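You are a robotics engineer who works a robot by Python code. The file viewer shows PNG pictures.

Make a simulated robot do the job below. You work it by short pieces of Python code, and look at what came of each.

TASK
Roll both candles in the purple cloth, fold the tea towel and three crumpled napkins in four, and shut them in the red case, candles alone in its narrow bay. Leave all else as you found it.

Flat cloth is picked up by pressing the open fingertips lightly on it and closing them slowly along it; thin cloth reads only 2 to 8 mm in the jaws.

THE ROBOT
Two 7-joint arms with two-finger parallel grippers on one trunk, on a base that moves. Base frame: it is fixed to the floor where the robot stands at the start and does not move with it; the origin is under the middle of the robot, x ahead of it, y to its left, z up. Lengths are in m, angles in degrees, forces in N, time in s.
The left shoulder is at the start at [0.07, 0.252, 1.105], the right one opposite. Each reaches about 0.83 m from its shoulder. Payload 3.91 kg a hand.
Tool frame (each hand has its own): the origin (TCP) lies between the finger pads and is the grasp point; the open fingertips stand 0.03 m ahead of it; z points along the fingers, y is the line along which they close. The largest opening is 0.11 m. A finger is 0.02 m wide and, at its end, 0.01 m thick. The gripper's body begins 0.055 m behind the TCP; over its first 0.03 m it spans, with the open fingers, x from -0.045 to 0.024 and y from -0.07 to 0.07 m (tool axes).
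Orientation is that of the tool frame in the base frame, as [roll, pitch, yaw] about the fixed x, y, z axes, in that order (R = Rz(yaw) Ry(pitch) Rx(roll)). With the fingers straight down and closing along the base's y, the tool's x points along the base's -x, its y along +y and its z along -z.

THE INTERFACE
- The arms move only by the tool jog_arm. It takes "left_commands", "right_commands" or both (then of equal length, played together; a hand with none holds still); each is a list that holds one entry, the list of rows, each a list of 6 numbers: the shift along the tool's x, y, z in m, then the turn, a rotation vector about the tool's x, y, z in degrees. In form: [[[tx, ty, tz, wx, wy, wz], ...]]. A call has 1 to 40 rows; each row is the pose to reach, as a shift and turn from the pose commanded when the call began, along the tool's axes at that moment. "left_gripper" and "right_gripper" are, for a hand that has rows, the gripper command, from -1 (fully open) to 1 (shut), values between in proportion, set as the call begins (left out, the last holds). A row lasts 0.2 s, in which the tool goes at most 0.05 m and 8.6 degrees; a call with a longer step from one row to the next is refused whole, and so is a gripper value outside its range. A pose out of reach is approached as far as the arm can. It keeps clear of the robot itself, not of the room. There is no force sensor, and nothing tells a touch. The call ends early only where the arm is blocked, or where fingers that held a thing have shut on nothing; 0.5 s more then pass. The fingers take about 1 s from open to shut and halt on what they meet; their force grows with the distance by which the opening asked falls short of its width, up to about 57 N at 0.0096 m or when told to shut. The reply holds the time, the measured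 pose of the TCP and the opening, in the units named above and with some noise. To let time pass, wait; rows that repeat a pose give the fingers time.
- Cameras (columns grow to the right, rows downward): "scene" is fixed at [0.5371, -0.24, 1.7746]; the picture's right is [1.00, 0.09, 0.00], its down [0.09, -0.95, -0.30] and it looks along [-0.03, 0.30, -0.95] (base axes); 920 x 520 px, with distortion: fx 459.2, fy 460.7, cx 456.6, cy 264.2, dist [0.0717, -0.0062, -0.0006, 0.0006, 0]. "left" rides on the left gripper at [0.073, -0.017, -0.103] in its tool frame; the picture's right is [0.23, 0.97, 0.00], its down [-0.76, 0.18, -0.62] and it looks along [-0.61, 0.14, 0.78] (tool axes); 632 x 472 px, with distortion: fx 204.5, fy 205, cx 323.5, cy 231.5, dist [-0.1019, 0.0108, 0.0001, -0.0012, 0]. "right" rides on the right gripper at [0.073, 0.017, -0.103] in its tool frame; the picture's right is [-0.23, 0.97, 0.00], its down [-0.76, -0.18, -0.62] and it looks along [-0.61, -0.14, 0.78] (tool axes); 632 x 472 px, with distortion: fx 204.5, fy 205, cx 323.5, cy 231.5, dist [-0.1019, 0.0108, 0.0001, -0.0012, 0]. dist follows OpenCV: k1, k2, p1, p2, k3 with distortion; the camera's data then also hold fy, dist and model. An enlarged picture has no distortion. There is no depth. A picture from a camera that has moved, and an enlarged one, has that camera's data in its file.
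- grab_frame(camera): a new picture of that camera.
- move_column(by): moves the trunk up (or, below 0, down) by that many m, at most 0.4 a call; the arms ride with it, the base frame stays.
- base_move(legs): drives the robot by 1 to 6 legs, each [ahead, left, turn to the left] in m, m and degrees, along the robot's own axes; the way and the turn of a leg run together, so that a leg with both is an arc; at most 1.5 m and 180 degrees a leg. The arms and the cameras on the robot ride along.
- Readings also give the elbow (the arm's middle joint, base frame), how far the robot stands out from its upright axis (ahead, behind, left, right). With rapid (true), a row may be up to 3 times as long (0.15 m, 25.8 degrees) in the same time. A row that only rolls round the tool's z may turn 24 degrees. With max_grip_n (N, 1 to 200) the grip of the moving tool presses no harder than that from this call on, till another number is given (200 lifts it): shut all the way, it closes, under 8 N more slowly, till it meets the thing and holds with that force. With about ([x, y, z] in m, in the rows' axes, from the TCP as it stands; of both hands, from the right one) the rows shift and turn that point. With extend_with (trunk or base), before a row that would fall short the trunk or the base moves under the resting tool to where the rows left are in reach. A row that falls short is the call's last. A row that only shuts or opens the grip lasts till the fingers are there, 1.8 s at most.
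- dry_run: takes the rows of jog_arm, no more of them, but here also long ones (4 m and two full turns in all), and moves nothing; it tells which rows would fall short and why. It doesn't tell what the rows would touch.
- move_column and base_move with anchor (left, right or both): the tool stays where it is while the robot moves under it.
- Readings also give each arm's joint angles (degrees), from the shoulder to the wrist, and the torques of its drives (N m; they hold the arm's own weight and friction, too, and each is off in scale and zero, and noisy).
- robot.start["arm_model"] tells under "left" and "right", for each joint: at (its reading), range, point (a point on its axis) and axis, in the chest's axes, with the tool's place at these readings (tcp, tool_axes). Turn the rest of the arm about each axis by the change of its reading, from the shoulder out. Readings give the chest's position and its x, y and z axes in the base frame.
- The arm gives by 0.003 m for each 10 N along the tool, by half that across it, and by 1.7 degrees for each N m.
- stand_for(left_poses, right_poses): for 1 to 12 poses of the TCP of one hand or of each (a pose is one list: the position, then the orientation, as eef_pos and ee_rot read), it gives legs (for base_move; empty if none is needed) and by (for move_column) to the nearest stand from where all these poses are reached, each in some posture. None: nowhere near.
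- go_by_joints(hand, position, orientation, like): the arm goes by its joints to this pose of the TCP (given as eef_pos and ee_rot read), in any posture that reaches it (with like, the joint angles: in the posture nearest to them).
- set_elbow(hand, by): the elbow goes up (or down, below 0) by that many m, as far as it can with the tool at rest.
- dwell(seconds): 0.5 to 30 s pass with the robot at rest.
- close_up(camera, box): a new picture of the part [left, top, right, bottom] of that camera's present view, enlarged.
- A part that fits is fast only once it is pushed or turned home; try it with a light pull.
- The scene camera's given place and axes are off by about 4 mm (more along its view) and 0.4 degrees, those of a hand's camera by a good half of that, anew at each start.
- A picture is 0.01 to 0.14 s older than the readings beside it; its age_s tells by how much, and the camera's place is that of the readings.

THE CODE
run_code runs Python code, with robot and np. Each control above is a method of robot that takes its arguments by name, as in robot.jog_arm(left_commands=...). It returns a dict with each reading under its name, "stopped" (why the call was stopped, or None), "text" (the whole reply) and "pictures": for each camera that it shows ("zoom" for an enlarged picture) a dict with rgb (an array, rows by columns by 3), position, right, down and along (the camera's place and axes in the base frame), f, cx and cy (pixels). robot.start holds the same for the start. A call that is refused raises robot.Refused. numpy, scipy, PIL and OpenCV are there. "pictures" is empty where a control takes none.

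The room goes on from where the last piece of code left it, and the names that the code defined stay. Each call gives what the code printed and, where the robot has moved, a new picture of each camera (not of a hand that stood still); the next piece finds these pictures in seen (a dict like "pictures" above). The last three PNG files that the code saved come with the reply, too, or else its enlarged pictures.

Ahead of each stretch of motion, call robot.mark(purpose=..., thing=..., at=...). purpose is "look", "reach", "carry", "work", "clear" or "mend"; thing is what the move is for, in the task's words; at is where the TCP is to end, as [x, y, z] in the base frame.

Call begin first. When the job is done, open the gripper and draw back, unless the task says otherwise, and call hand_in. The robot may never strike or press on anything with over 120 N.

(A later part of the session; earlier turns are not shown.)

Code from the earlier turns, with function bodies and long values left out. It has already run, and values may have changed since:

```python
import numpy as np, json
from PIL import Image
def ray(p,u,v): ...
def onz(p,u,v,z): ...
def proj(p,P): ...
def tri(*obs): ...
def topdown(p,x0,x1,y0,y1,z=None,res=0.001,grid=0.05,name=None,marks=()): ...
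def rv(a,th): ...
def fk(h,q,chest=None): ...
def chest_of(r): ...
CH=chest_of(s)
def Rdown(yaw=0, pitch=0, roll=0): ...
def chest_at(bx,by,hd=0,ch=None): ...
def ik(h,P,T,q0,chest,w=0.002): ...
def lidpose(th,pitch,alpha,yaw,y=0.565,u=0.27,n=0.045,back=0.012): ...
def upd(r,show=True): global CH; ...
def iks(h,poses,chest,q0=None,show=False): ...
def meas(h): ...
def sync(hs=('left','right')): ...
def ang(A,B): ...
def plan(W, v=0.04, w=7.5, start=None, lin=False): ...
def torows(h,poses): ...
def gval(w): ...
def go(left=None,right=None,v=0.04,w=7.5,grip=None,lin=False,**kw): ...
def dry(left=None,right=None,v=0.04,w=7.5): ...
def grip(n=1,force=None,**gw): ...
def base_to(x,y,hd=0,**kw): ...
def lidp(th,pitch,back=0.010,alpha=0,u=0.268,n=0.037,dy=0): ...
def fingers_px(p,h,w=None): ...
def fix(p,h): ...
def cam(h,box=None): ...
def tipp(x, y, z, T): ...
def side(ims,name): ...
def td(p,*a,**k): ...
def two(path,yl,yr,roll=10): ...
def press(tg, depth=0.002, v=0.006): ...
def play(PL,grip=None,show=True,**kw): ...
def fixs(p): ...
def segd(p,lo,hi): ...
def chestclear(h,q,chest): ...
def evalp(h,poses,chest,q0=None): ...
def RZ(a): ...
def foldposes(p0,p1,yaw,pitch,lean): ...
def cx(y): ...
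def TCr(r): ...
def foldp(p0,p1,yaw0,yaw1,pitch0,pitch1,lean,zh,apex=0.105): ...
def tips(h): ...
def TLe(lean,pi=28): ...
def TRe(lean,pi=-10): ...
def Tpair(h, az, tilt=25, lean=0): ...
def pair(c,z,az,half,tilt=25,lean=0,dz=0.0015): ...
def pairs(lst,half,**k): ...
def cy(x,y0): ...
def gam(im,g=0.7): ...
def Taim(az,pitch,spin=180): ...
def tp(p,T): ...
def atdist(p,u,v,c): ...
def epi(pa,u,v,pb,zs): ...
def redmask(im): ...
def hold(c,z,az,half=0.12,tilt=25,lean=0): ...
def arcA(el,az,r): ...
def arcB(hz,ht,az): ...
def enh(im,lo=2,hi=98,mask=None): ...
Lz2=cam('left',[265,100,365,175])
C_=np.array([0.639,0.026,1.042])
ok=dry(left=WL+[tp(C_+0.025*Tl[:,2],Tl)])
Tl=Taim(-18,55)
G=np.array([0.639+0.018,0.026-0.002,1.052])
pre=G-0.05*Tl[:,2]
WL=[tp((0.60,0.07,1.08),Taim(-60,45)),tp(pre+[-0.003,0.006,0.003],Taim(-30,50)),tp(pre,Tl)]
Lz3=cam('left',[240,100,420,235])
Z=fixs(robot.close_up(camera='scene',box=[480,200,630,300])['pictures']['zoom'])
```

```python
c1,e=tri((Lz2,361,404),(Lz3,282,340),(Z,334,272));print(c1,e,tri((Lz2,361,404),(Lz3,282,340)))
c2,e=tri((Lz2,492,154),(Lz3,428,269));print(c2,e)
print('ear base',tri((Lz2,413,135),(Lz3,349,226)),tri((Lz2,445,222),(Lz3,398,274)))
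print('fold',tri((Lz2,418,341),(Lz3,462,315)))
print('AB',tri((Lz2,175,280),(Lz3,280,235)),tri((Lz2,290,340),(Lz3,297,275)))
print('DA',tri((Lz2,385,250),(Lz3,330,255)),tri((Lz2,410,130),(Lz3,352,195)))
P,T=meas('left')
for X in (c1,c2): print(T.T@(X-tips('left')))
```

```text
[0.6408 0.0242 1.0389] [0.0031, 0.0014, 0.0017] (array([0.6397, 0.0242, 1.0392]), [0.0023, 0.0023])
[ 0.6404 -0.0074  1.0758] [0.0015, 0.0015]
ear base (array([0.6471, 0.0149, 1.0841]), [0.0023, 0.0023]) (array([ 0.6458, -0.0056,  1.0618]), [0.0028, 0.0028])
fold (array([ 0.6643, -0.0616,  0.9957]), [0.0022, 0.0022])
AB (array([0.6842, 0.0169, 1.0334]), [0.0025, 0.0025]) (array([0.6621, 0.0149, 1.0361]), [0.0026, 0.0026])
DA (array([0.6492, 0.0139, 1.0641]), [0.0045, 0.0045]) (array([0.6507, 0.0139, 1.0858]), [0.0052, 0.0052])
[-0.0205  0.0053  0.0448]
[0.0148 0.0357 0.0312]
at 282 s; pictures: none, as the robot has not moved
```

```python
G=np.array([0.661,0.018,1.041])
WL=[tp((0.632,0.0275,1.053),Tl),tp(G,Tl)]
if dry(left=WL):
    go(left=WL,v=0.015,grip={'left':0.026},max_grip_n=200)
    Lz3=cam('left',[240,100,420,235])
    grip(left=0,force=40)
Lz4=cam('left',[240,100,420,235])
side([gam(Lz3['rgb'],0.55),gam(Lz4['rgb'],0.55)],'b.png')
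```

```text
dry 2 rows: every row is in reach
left at [0.6383 0.0262 1.0582] err [ 0.0007  0.0006 -0.    ] 0.3 deg w 0.0259 q [  97.    6.  -96.  112. -154.   86.   93.] rows 5
left at [0.6382 0.0261 1.0582] err [ 0.0006  0.0005 -0.    ] 0.3 deg w 0.0016 q [  97.    6.  -96.  112. -154.   86.   93.] rows 1
at 285 s; pictures: scene, left, b.png
```

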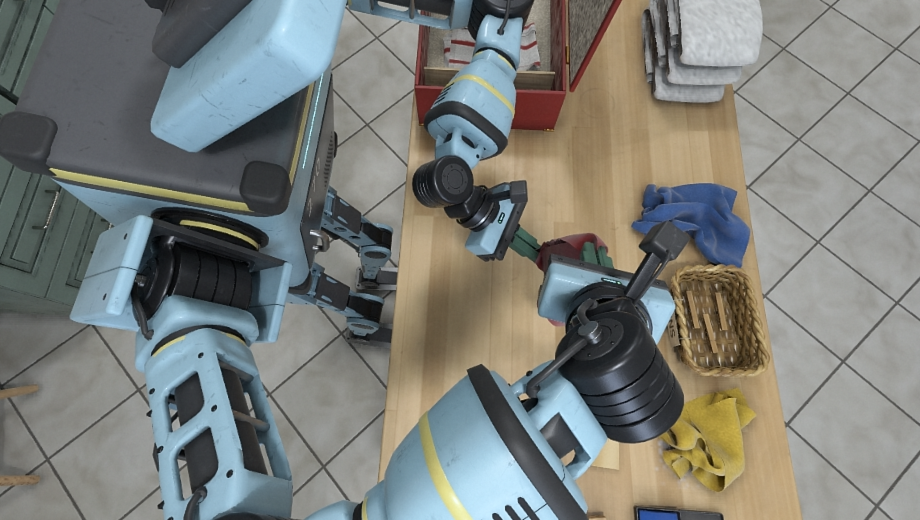

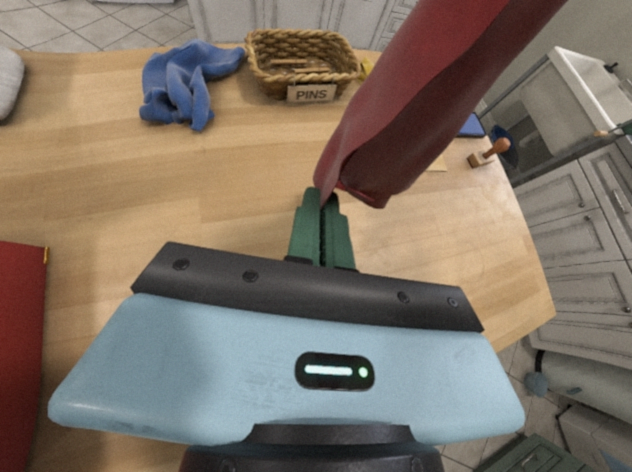

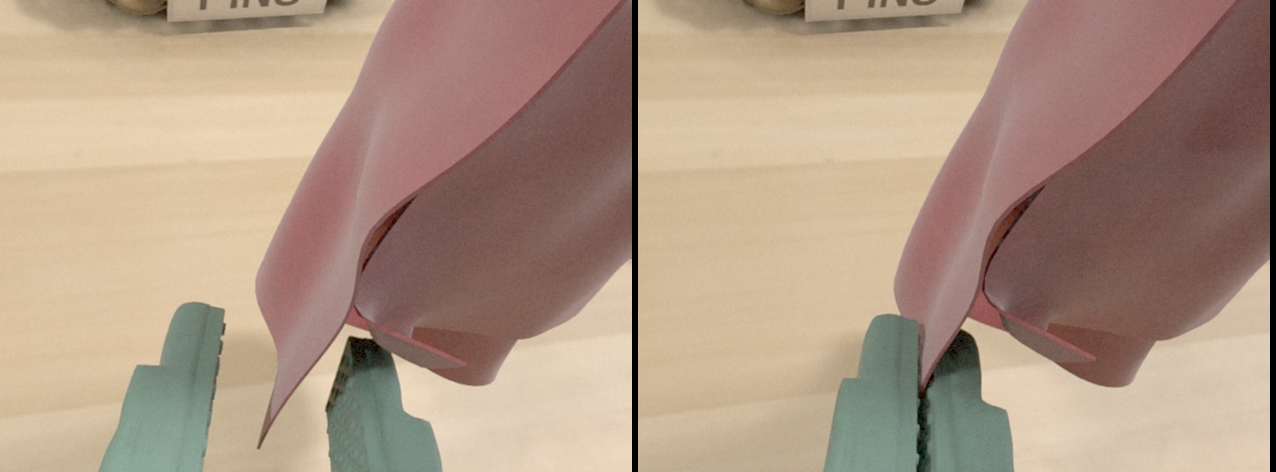

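```python
def hold2(c,z,az,half,pl,pr,sr=180,lean=0):
    u=RZ(az)@np.array([0,1.,0]);c=np.array([c[0],c[1],z]);Q=rv(u,-np.radians(lean))
    return tp(c+half*u,Q@Taim(az-90,pl)),tp(c-half*u,Q@Taim(az+90,pr,sr))
for az,c,pl in ((45,(0.63,0.02),0),(45,(0.63,0.02),10),(35,(0.63,0.02),5)):
    e=hold2(c,1.185,az,0.114,pl,50)
    WL=[tp((0.61,0.06,1.11),Taim(-33,30)),e[0]];WR=[tp((0.695,-0.065,1.245),Taim(105,47)),e[1]]
    print(az,pl,evalp('left',WL,CH),evalp('right',WR,CH));dry(left=WL,right=WR)
```

```text
45 0 (np.float64(0.0), np.float64(0.069), 99, 114, 7, 111) (np.float64(0.0), np.float64(0.109), 41, 73, 22, 112)
dry 9 rows: every row is in reach
45 10 (np.float64(0.0), np.float64(0.082), 108, 114, 12, 105) (np.float64(0.0), np.float64(0.109), 41, 73, 22, 112)
dry 9 rows: every row is in reach
35 5 (np.float64(0.0), np.float64(0.082), 102, 114, 11, 108) (np.float64(0.0), np.float64(0.141), 58, 73, 35, 101)
dry 9 rows: every row is in reach
at 285 s; pictures: scene
```

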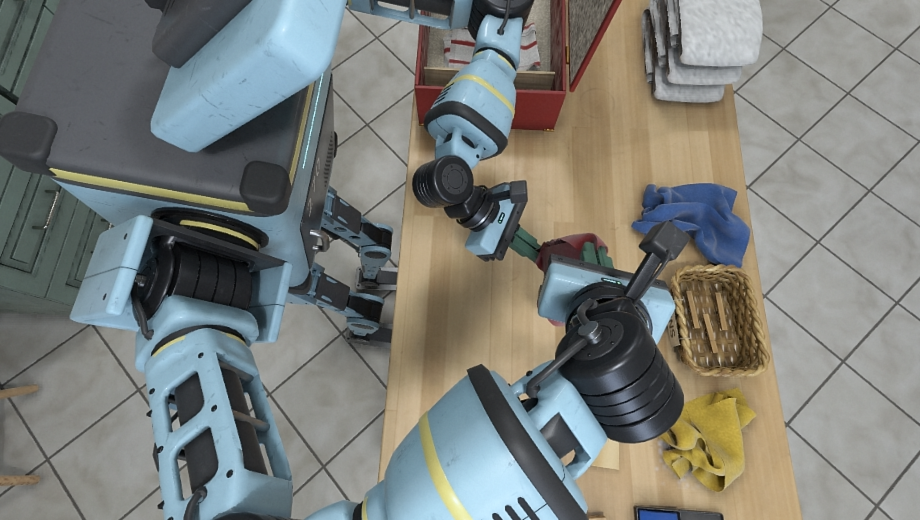

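```python
AZ=38;e=hold2((0.63,0.04),1.185,AZ,0.115,5,48)
WL=[tp((0.615,0.07,1.11),Taim(-36,30)),e[0]];WR=[tp((0.692,-0.052,1.245),Taim(102,47)),e[1]]
robot.mark(purpose='work',thing='red napkin, spread it',at=e[0][0].round(3).tolist())
if dry(left=WL,right=WR): go(left=WL,right=WR,v=0.035,max_grip_n=50)
robot.dwell(seconds=0.8)
L=cam('left');R=cam('right')
Z=fixs(robot.close_up(camera='scene',box=[420,170,680,400])['pictures']['zoom'])
side([gam(L['rgb'],0.7),gam(R['rgb'],0.7)],'a.png')
Image.fromarray(gam(Z['rgb'],0.7)).save('b.png')
```

```text
dry 9 rows: every row is in reach
left at [0.558  0.1332 1.2157] err [0.0004 0.0005 0.0008] 0.4 deg w 0.0016 q [118.  18. -76. 106. -74. 100.  40.] rows 9
right at [ 0.714  -0.0684  1.2059] err [-0.0005 -0.0002  0.0008] 0.3 deg w 0.0016 q [ 120.   30. -104.   56.  -28.  103.  -98.] rows 9
at 289 s; pictures: scene, right, left, a.png, b.png
```

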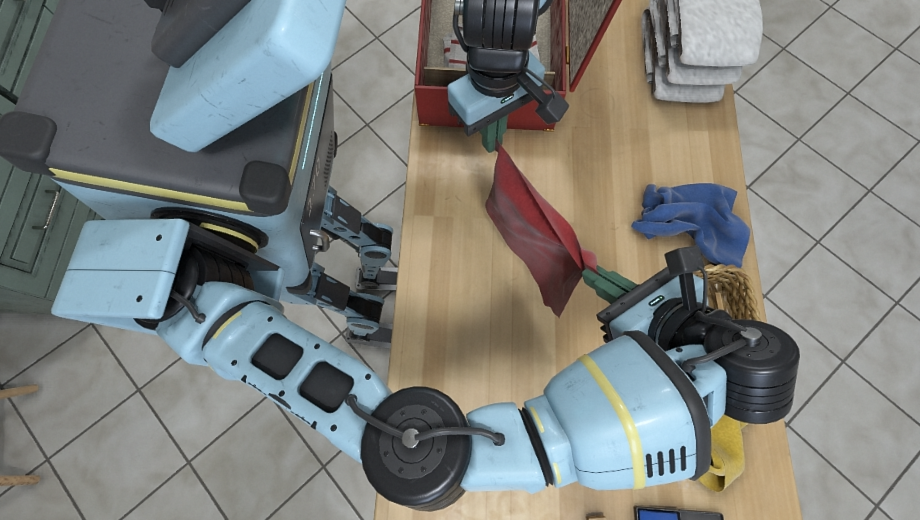

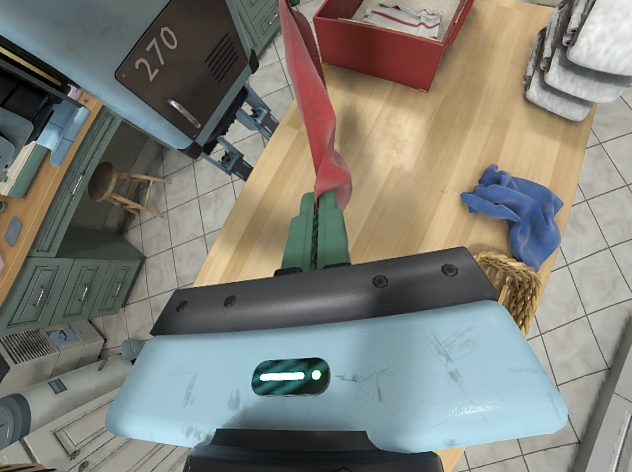

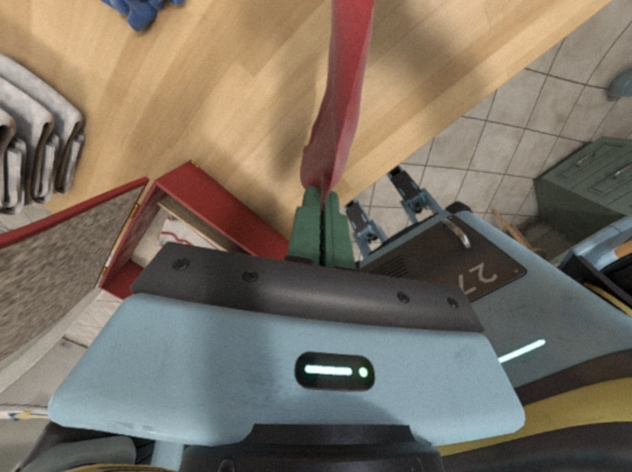

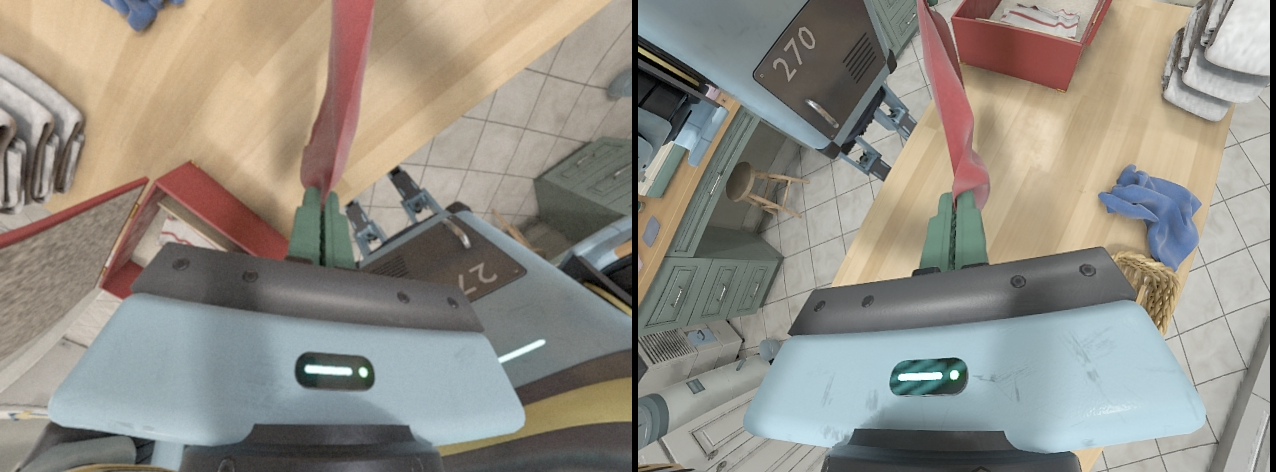

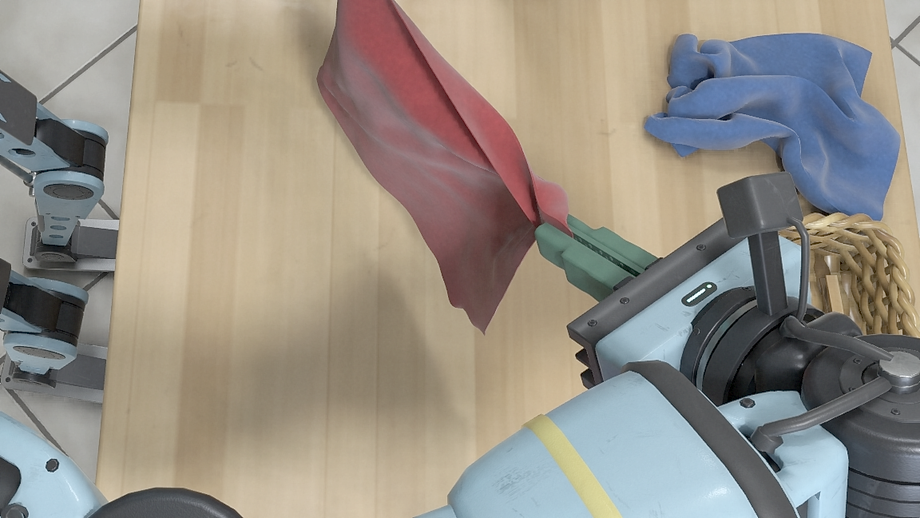

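```python
Z=fixs(robot.close_up(camera='scene',box=[440,130,640,330])['pictures']['zoom'])
Z2=fixs(robot.close_up(camera='scene',box=[520,230,620,325])['pictures']['zoom'])
Image.fromarray(gam(Z['rgb'],0.65)).save('a.png');Image.fromarray(gam(Z2['rgb'],0.65)).save('b.png')
Rz_=cam('right',[230,70,410,215]);Lz=cam('left',[240,70,420,215])
side([gam(Lz['rgb'],0.7),gam(Rz_['rgb'],0.7)],'c.png')
```

```text
at 289 s; pictures: a.png, b.png, c.png
```

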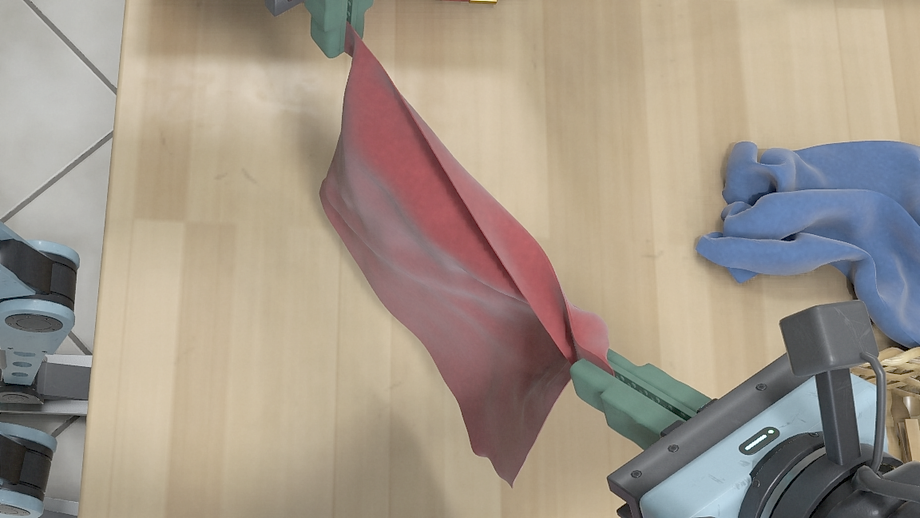

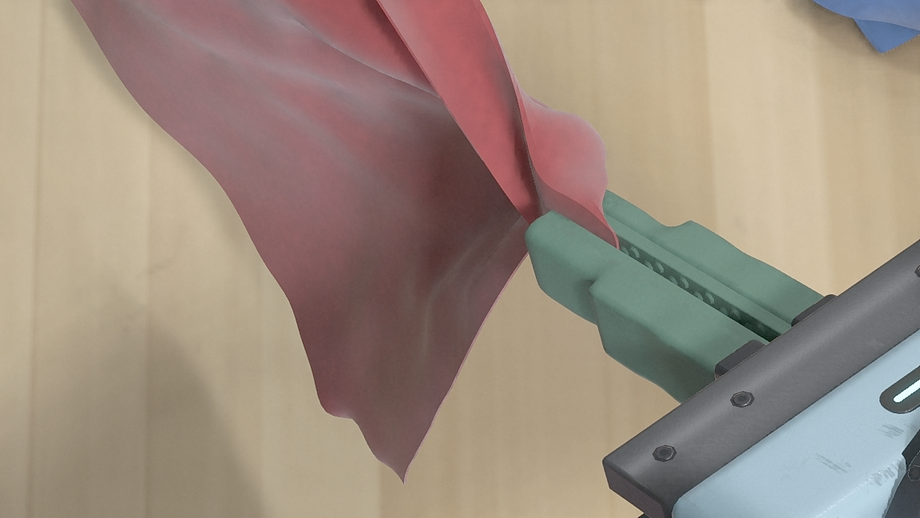

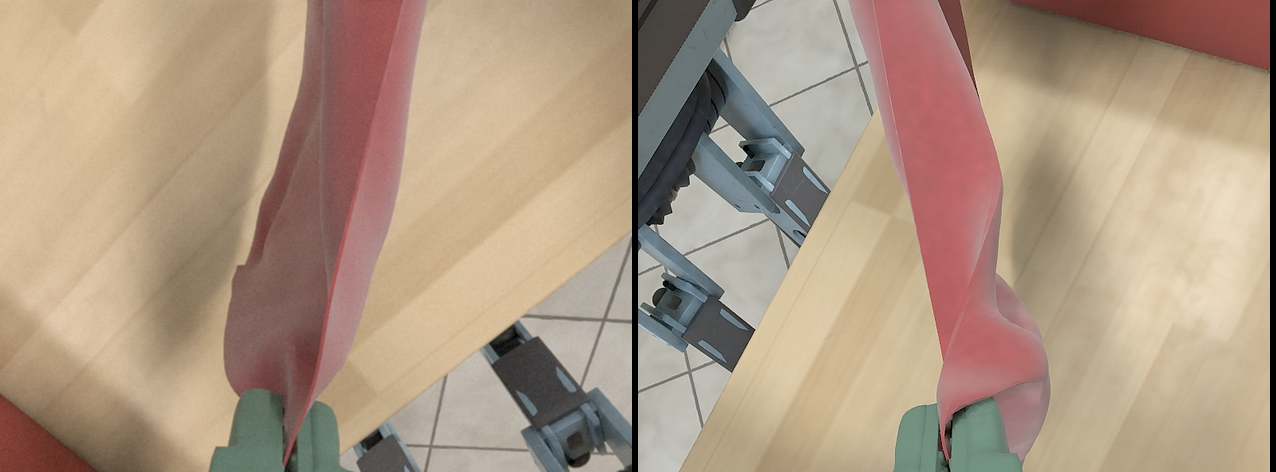

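```python
N_=RZ(AZ)@np.array([1.,0,0]);U_=RZ(AZ)@np.array([0,1.,0]);C0=np.array([0.63,0.04,0])
def hs(s,z,pl=5,pr=38,sr=90,ln=0,half=0.115,dzl=-0.008,t=0):
    c=C0+s*N_+t*U_
    Tl=rv(U_,-np.radians(ln))@Taim(AZ-90,pl);Tr=Taim(AZ+90,pr,sr)
    return tp(c+half*U_+[0,0,z+dzl],Tl),tp(c-half*U_+[0,0,z],Tr)
def LR(ps): return dict(left=[p[0] for p in ps],right=[p[1] for p in ps])
P1=[hs(-0.045,1.185,sr=130,pr=42),hs(-0.075,1.165,sr=80)]
P2=[hs(-0.045,1.125,sr=80),hs(0.085,1.005,sr=80)]
P3=[hs(0.04,0.995,ln=8),hs(-0.02,0.955,ln=18),hs(-0.055,0.90,ln=25)]
for h,i in (('left',0),('right',1)): print(iks(h,[p[i] for p in P1+P2+P3],CH,show=True))
dry(**LR(P1+P2+P3))
```

```text
[0.522 0.105 1.207] e 0.000 a 0 [119.  13. -76. 109. -74.  98.  47.] elbow [0.54 0.42 1.33]
    [0.498 0.087 1.187] e 0.000 a 0 [118.  10. -77. 112. -75.  95.  53.] elbow [0.54 0.4  1.32]
    [0.522 0.105 1.147] e 0.000 a 0 [114.  14. -81. 114. -80.  93.  49.] elbow [0.54 0.42 1.3 ]
    [0.625 0.185 1.027] e 0.000 a 0 [102.  27. -92. 106. -94.  84.  28.] elbow [0.53 0.49 1.23]
    [0.586 0.155 1.017] e 0.000 a 0 [ 103.   21.  -95.  113. -102.   87.   41.] elbow [0.54 0.46 1.23]
    [0.535 0.115 0.975] e 0.000 a 0 [ 101.    8. -102.  116. -112.   93.   58.] elbow [0.55 0.39 1.21]
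    [0.504 0.091 0.919] e 0.000 a 0 [  95.   -2. -110.  112. -120.   96.   66.] elbow [0.54 0.33 1.18]
(array([0.    , 0.0032]), array([  95.3425,   -2.2184, -109.9299,  112.2788, -120.1668,   96.3467,   66.0587]))
    [ 0.678 -0.094  1.207] e 0.000 a 0 [ 131.   37. -119.   72.  -25.   94.  -49.] elbow [ 0.47 -0.31  1.35]
    [ 0.653 -0.111  1.189] e 0.000 a 0 [ 142.   39. -134.   82.  -21.   87.   -5.] elbow [ 0.45 -0.32  1.39]
    [ 0.677 -0.093  1.149] e 0.000 a 0 [ 135.   34. -134.   77.  -21.   84.   -7.] elbow [ 0.47 -0.3   1.37]
    [ 0.779 -0.013  1.029] e 0.000 a 0 [ 107.    7. -130.   27.  -18.   94.  -18.] elbow [ 0.55 -0.15  1.23]
    [ 0.744 -0.041  1.019] e 0.000 a 0 [ 113.   19. -130.   52.  -21.   82.  -25.] elbow [ 0.54 -0.22  1.27]
    [ 0.696 -0.077  0.979] e 0.000 a 0 [ 115.   29. -133.   69.  -25.   72.  -26.] elbow [ 0.52 -0.28  1.27]
    [ 0.669 -0.099  0.924] e 0.000 a 0 [ 111.   33. -135.   73.  -27.   66.  -29.] elbow [ 0.51 -0.3   1.25]
(array([0.0001, 0.0327]), array([ 110.5228,   32.7496, -134.8384,   72.878 ,  -27.0319,   66.0358,  -29.3603]))
dry 25 rows: every row is in reach
at 289 s; pictures: scene
```

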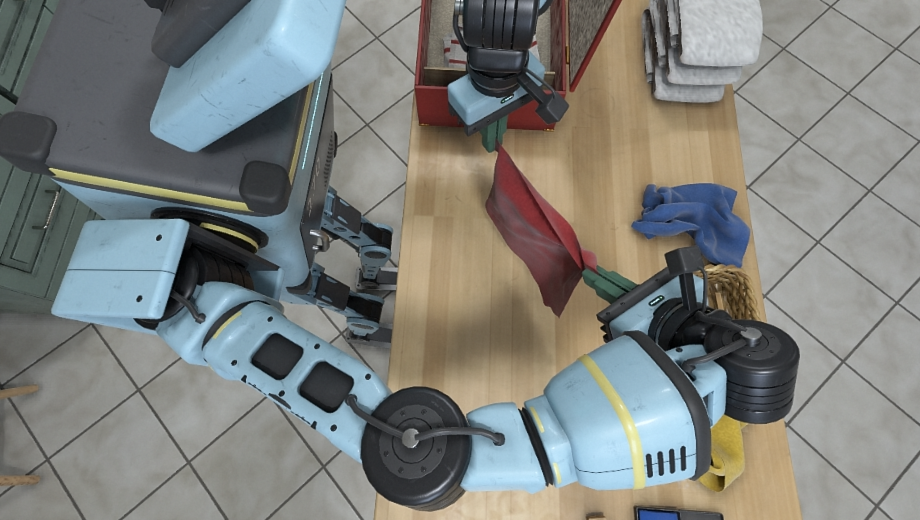

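```python
P1=[hs(-0.045,1.185,sr=130,pr=40),hs(-0.08,1.175,sr=70,pr=33)]
robot.mark(purpose='work',thing='red napkin, first fold',at=hs(-0.06,0.90,ln=25)[0][0].round(3).tolist())
if dry(**LR(P1)): go(**LR(P1),v=0.03,w=8.4,max_grip_n=50)
robot.dwell(seconds=0.5)
Z=fixs(robot.close_up(camera='scene',box=[400,150,620,370])['pictures']['zoom'])
Image.fromarray(gam(Z['rgb'],0.65)).save('a.png')
L=cam('left');R=cam('right')
side([gam(L['rgb'],0.7),gam(R['rgb'],0.7)],'c.png')
```

```text
dry 16 rows: every row is in reach
left at [0.4958 0.0835 1.1974] err [0.0013 0.0001 0.0005] 0.4 deg w 0.0016 q [119.   9. -76. 111. -74.  96.  53.] rows 14
right at [ 0.6477 -0.1136  1.2014] err [-0.0001 -0.0009  0.0012] 0.5 deg w 0.0016 q [ 139.   43. -123.   84.  -31.   89.   13.] rows 14
at 293 s; pictures: scene, right, left, a.png, c.png
```

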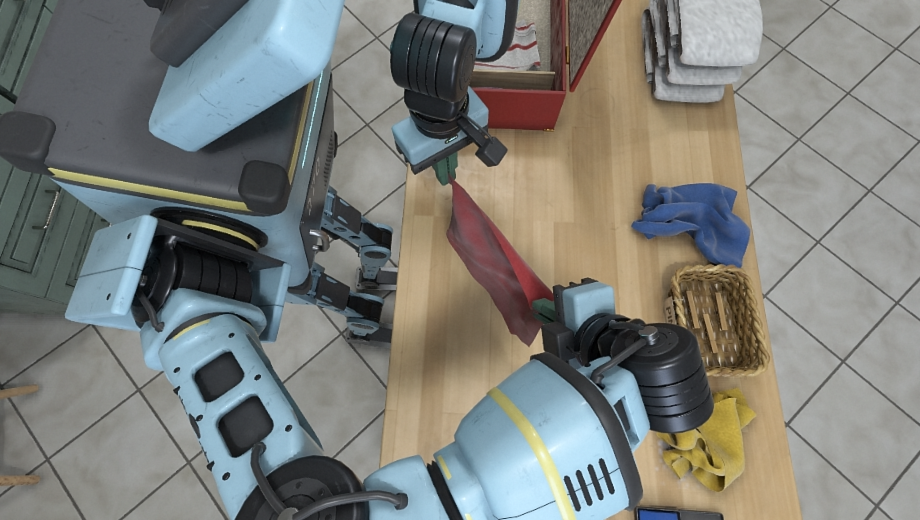

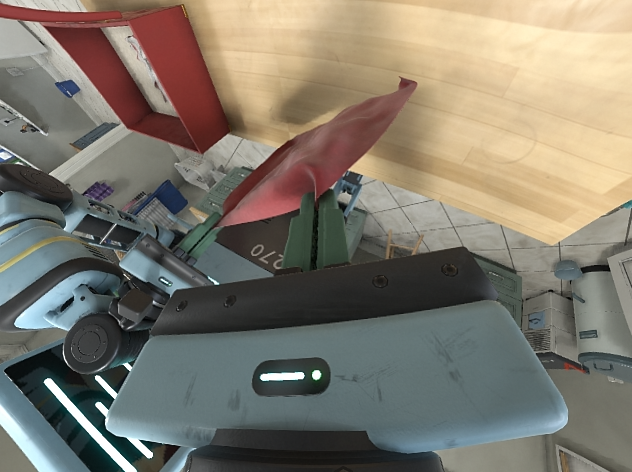

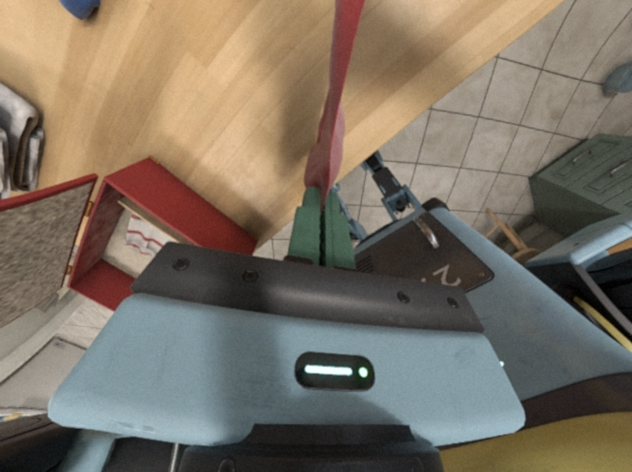

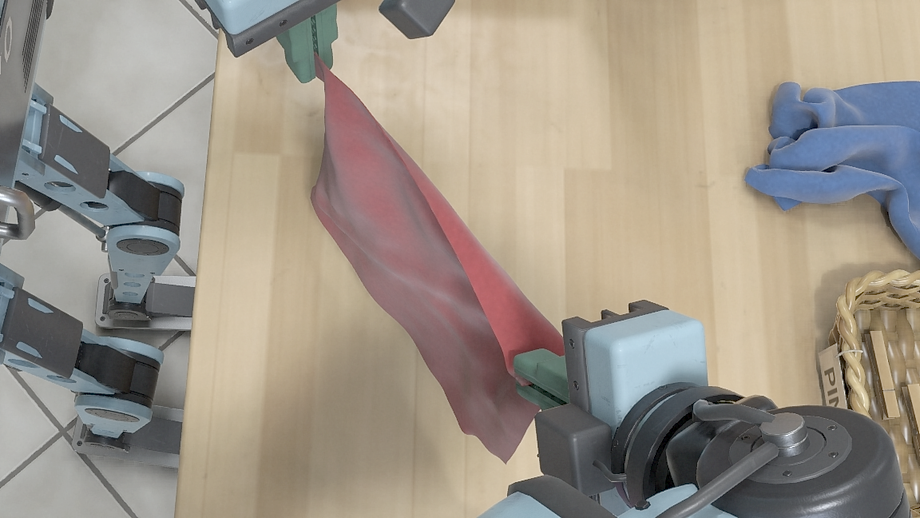

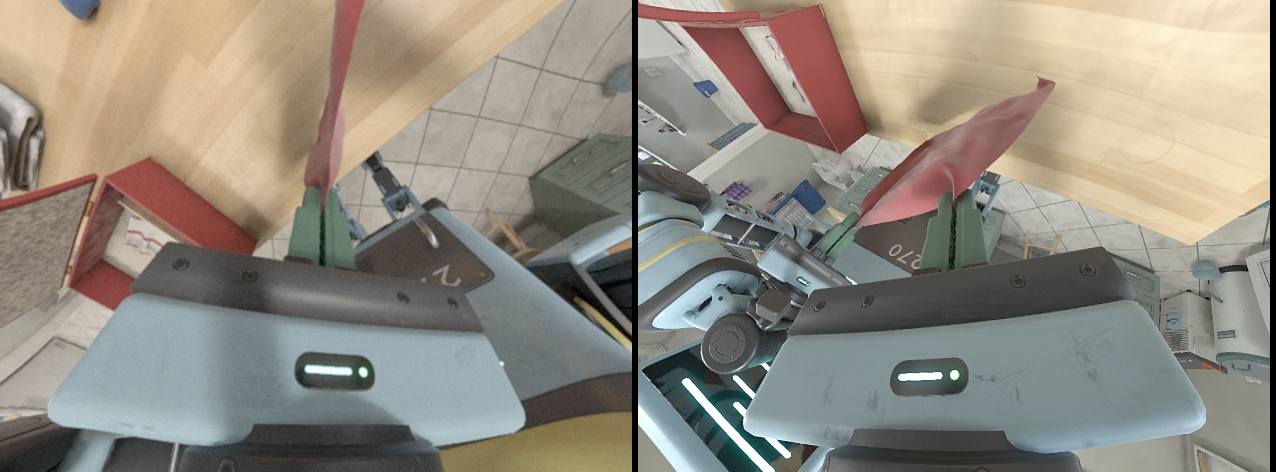

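```python
def su(X): d=np.array(X)-C0;return np.array([d@N_,d@U_,X[2]]).round(4)
cC,e=tri((R,401,78),(Z,506,462));print('C',cC,e,su(cC),np.linalg.norm(cC-tips('right')))
cB,e=tri((R,293,139),(Z,311,197));print('B',cB,e,su(cB),np.linalg.norm(cB-tips('left')),np.linalg.norm(cB-cC))
print(su(tips('left')),su(tips('right')))
X,e=tri((R,222,222),(Z,322,62));print('edge at left jaws',su(X),e)
X,e=tri((R,301,208),(Z,513,378));print('edge at right jaws',su(X),e)
```

```text
C [ 0.6577 -0.1119  0.9685] [0.01, 0.01] [-0.0717 -0.1367  0.9685] 0.2091578278250372
B [0.4946 0.0855 0.9445] [0.0038, 0.0038] [-0.0787  0.1193  0.9445] 0.22303098190905343 0.25720593925456176
[-0.0792  0.1143  1.1675] [-0.0807 -0.1154  1.1763]
edge at left jaws [-0.0793  0.1052  1.1814] [0.0047, 0.0047]
edge at right jaws [-0.0832 -0.1089  1.1835] [0.0097, 0.0097]
at 293 s; pictures: none, as the robot has not moved
```

```python
k=dict(sr=75,pr=30,half=0.117)
P2=[hs(-0.055,1.12,**k),hs(0.01,1.06,**k),hs(0.078,1.008,**k)]
if dry(**LR(P2)): go(**LR(P2),v=0.022,max_grip_n=50)
Z=fixs(robot.close_up(camera='scene',box=[400,150,640,390])['pictures']['zoom'])
Image.fromarray(gam(Z['rgb'],0.65)).save('a.png')
L=cam('left');R=cam('right')
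side([gam(L['rgb'],0.7),gam(R['rgb'],0.7)],'c.png')
```

```text
dry 7 rows: every row is in reach
left at [0.6181 0.1824 1.0304] err [0.0003 0.0001 0.0005] 0.3 deg w 0.0016 q [101.  27. -90. 107. -94.  85.  29.] rows 12
right at [ 0.7719 -0.0153  1.0353] err [-0.0008  0.0007  0.0013] 0.1 deg w 0.0016 q [ 110.   15. -119.   44.  -36.   85.   -3.] rows 12
at 296 s; pictures: scene, right, left, a.png, c.png
```

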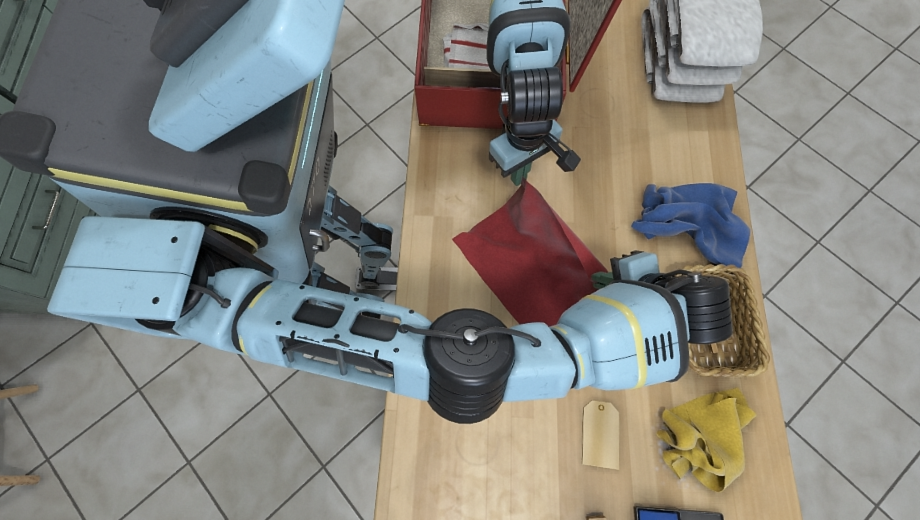

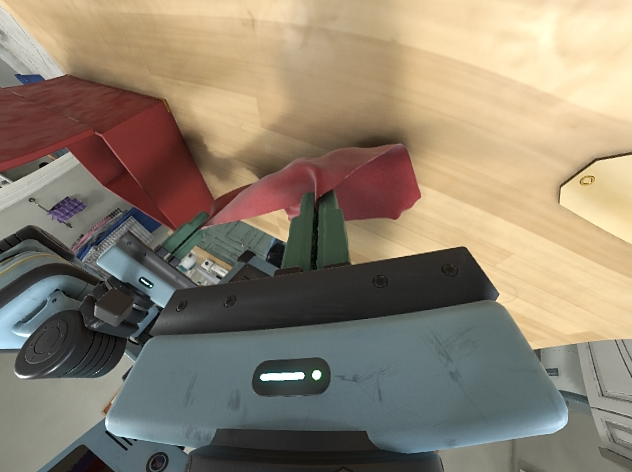

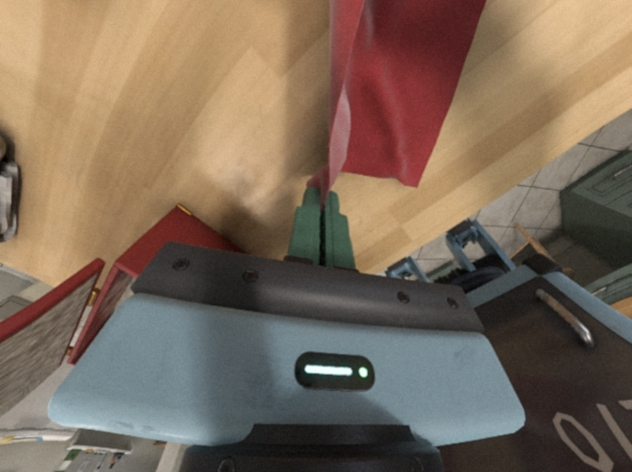

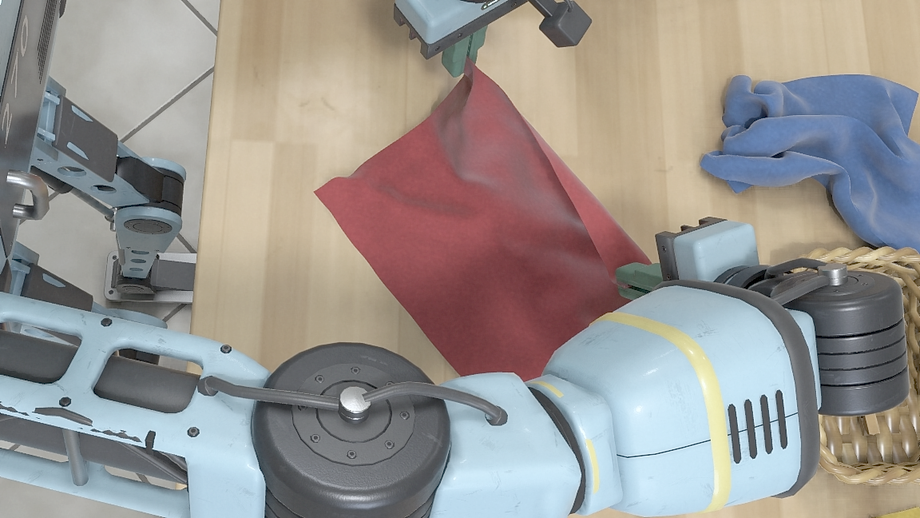

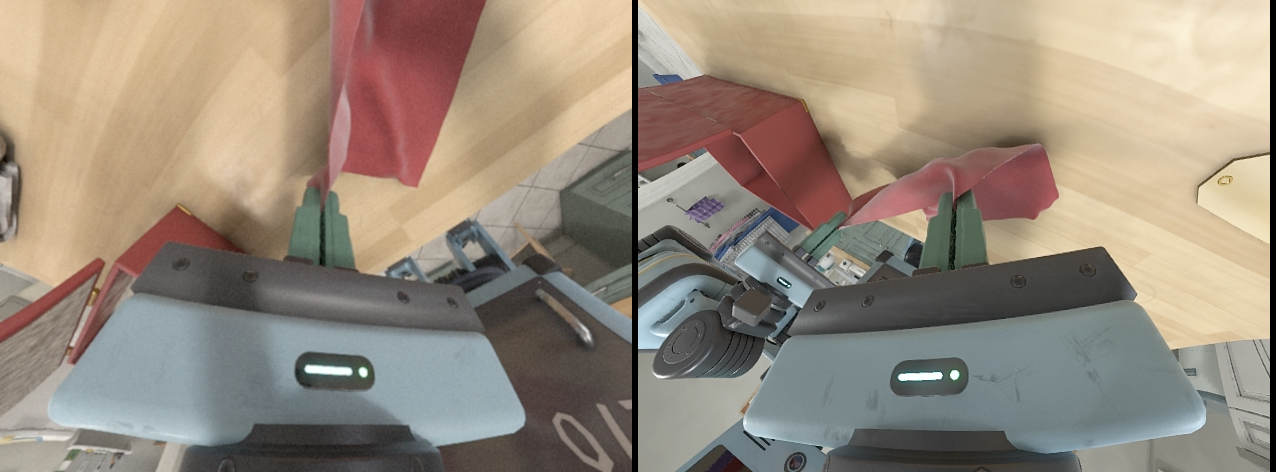

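```python
print('B',su(onz(L,417,187,0.881)),su(onz(Z,314,191,0.881)))
print('C',su(onz(R,421,198,0.883)),'kink',su(onz(R,395,219,0.883)),'fold r',su(onz(R,404,144,0.89)))
print('edge',su(onz(Z,455,373,0.881)),su(onz(L,485,0,0.881)))
print(su(tips('left')),su(tips('right')))
```

```text
B [-0.0612  0.1218  0.881 ] [-0.0662  0.1239  0.881 ]
C [-0.0229 -0.1465  0.883 ] kink [-0.0571 -0.1023  0.883 ] fold r [ 0.0554 -0.1465  0.89  ]
edge [-0.0539 -0.0925  0.881 ] [-0.0472 -0.0837  0.881 ]
[0.0782 0.117  1.0005] [ 0.0778 -0.1159  1.0093]
at 296 s; pictures: none, as the robot has not moved
```

```python
Rz_=cam('right',[330,130,460,228])
Image.fromarray(gam(Rz_['rgb'],0.55)).save('a.png')
```

```text
at 296 s; pictures: a.png
```

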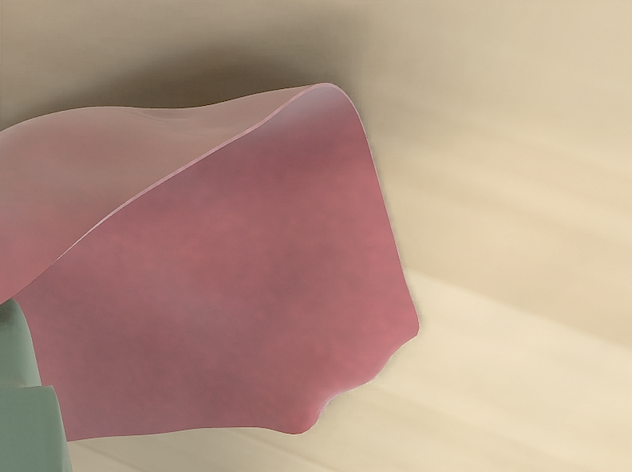

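```python
k=dict(pr=30,half=0.117)
Q1=[hs(0.06,1.08,sr=50,**k),hs(0.062,1.165,sr=5,**k)]
k2=dict(sr=0,pr=30,half=0.117)
Q2=[hs(0.045,1.12,**k2),hs(-0.015,1.06,**k2),hs(-0.08,1.008,**k2)]
Q3=[hs(-0.03,0.995,ln=-8,sr=-10,**k),hs(0.02,0.955,ln=-18,sr=-20,**k),hs(0.055,0.90,ln=-25,sr=-30,**k)]
for h,i in (('left',0),('right',1)): print(iks(h,[p[i] for p in Q1+Q2+Q3],CH,show=True))
robot.mark(purpose='mend',thing='red napkin, tucked corner',at=Q1[-1][0][0].round(3).tolist())
if dry(**LR(Q1+Q2+Q3)):
    go(**LR(Q1),v=0.035,w=8.4,max_grip_n=50)
    robot.dwell(seconds=0.6)
Z=fixs(robot.close_up(camera='scene',box=[440,130,680,370])['pictures']['zoom'])
Image.fromarray(gam(Z['rgb'],0.65)).save('a.png')
L=cam('left');R=cam('right')
side([gam(L['rgb'],0.7),gam(R['rgb'],0.7)],'c.png')
```

```text
[0.604 0.171 1.102] e 0.000 a 0 [108.  25. -85. 109. -87.  91.  32.] elbow [0.53 0.48 1.26]
    [0.605 0.172 1.187] e 0.000 a 0 [115.  24. -79. 104. -78.  98.  30.] elbow [0.53 0.48 1.3 ]
    [0.592 0.162 1.142] e 0.000 a 0 [112.  24. -82. 108. -82.  94.  34.] elbow [0.53 0.48 1.28]
    [0.545 0.125 1.082] e 0.000 a 0 [107.  18. -87. 115. -89.  89.  45.] elbow [0.54 0.45 1.25]
    [0.493 0.085 1.03 ] e 0.000 a 0 [102.  10. -92. 118. -96.  86.  56.] elbow [0.55 0.4  1.22]
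    [0.536 0.118 1.017] e 0.000 a 0 [ 98.  20. -90. 114. -93.  82.  42.] elbow [0.54 0.46 1.2 ]
    [0.579 0.152 0.975] e 0.000 a 0 [ 91.  27. -88. 105. -88.  77.  25.] elbow [0.52 0.49 1.17]
    [0.61  0.176 0.919] e 0.000 a 0 [ 84.  28. -88.  93. -84.  74.   9.] elbow [0.51 0.5  1.13]
(array([0.    , 0.0033]), array([ 83.8355,  28.387 , -87.5224,  92.6771, -83.7373,  74.1086,   9.4403]))
    [ 0.759 -0.027  1.106] e 0.000 a 0 [ 120.   18. -123.   52.  -31.   87.   25.] elbow [ 0.53 -0.21  1.31]
    [ 0.76  -0.026  1.191] e 0.000 a 0 [ 128.   14. -129.   45.  -22.   95.   69.] elbow [ 0.52 -0.19  1.35]
    [ 0.747 -0.036  1.146] e 0.000 a 0 [ 128.   19. -131.   56.  -23.   87.   73.] elbow [ 0.52 -0.22  1.35]
    [ 0.699 -0.073  1.086] e 0.000 a 0 [ 130.   29. -135.   76.  -27.   75.   73.] elbow [ 0.5  -0.28  1.35]
    [ 0.648 -0.113  1.034] e 0.000 a 0 [ 131.   38. -140.   90.  -32.   66.   72.] elbow [ 0.47 -0.33  1.34]
    [ 0.688 -0.082  1.021] e 0.000 a 0 [ 126.   30. -139.   79.  -28.   67.   80.] elbow [ 0.5  -0.28  1.33]
    [ 0.727 -0.052  0.981] e 0.000 a 0 [ 117.   21. -138.   64.  -24.   69.   86.] elbow [ 0.53 -0.23  1.29]
    [ 0.755 -0.03   0.926] e 0.000 a 0 [ 106.   12. -138.   45.  -21.   72.   91.] elbow [ 0.55 -0.18  1.23]
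(array([0.    , 0.0056]), array([ 106.0138,   12.1033, -138.0239,   45.384 ,  -20.7717,   72.2669,   90.9103]))
dry 21 rows: every row is in reach
left at [0.6066 0.1723 1.1874] err [ 0.0014 -0.0001  0.0005] 0.3 deg w 0.0016 q [116.  24. -80. 103. -78.  98.  30.] rows 9
right at [ 0.7597 -0.0258  1.192 ] err [-0.0004  0.      0.001 ] 0.5 deg w 0.0016 q [ 127.   14. -126.   45.  -24.   96.   70.] rows 9
at 300 s; pictures: scene, right, left, a.png, c.png
```

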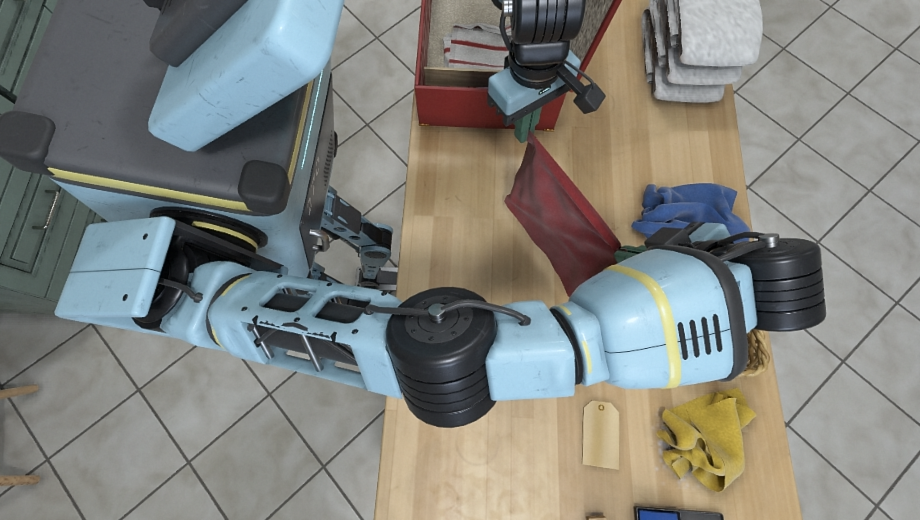

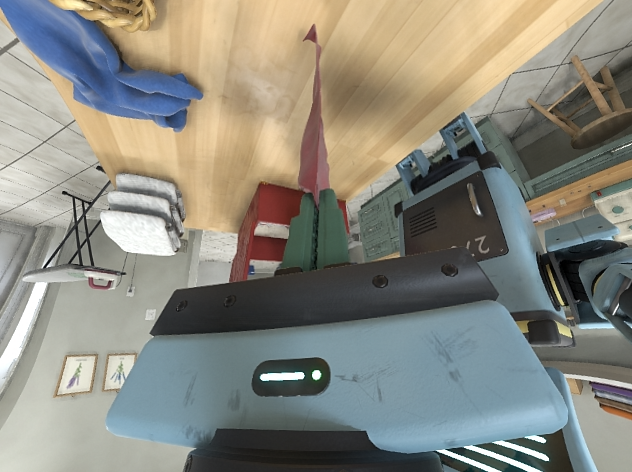

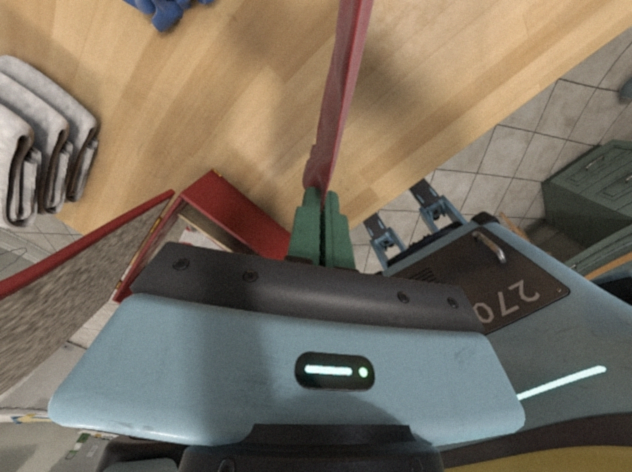

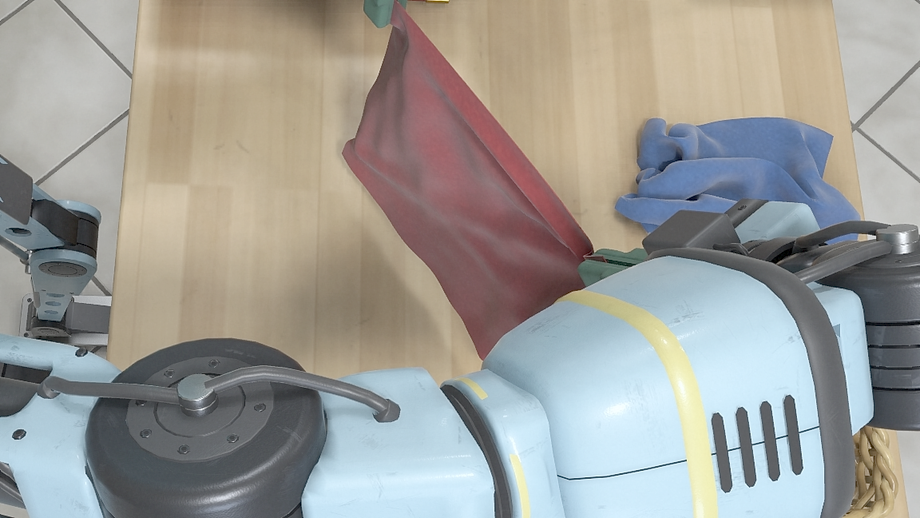

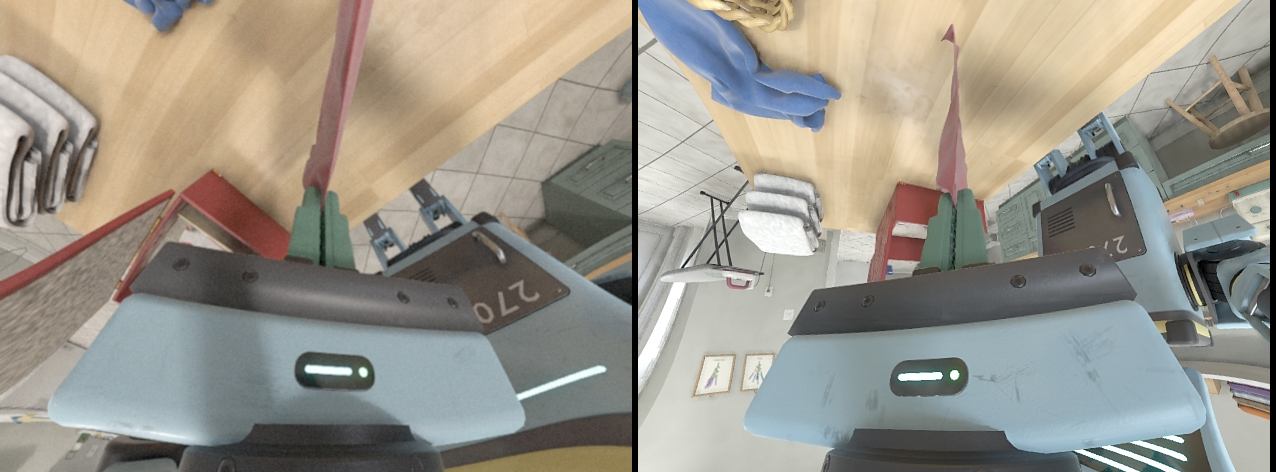

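```python
robot.mark(purpose='work',thing='red napkin, first fold',at=Q3[-1][0][0].round(3).tolist())
go(**LR(Q2),v=0.022,max_grip_n=50)
Z=fixs(robot.close_up(camera='scene',box=[420,150,640,370])['pictures']['zoom'])
Image.fromarray(gam(Z['rgb'],0.65)).save('a.png')
L=cam('left');R=cam('right')
side([gam(L['rgb'],0.7),gam(R['rgb'],0.7)],'c.png')
```

```text
left at [0.4939 0.085  1.0304] err [ 0.0006 -0.      0.0005] 0.4 deg w 0.0016 q [104.  10. -92. 118. -95.  85.  56.] rows 11
right at [ 0.647  -0.1129  1.0345] err [-0.0012  0.0004  0.0005] 0.4 deg w 0.0016 q [ 123.   44. -125.   91.  -43.   72.   80.] rows 11
at 302 s; pictures: scene, right, left, a.png, c.png
```

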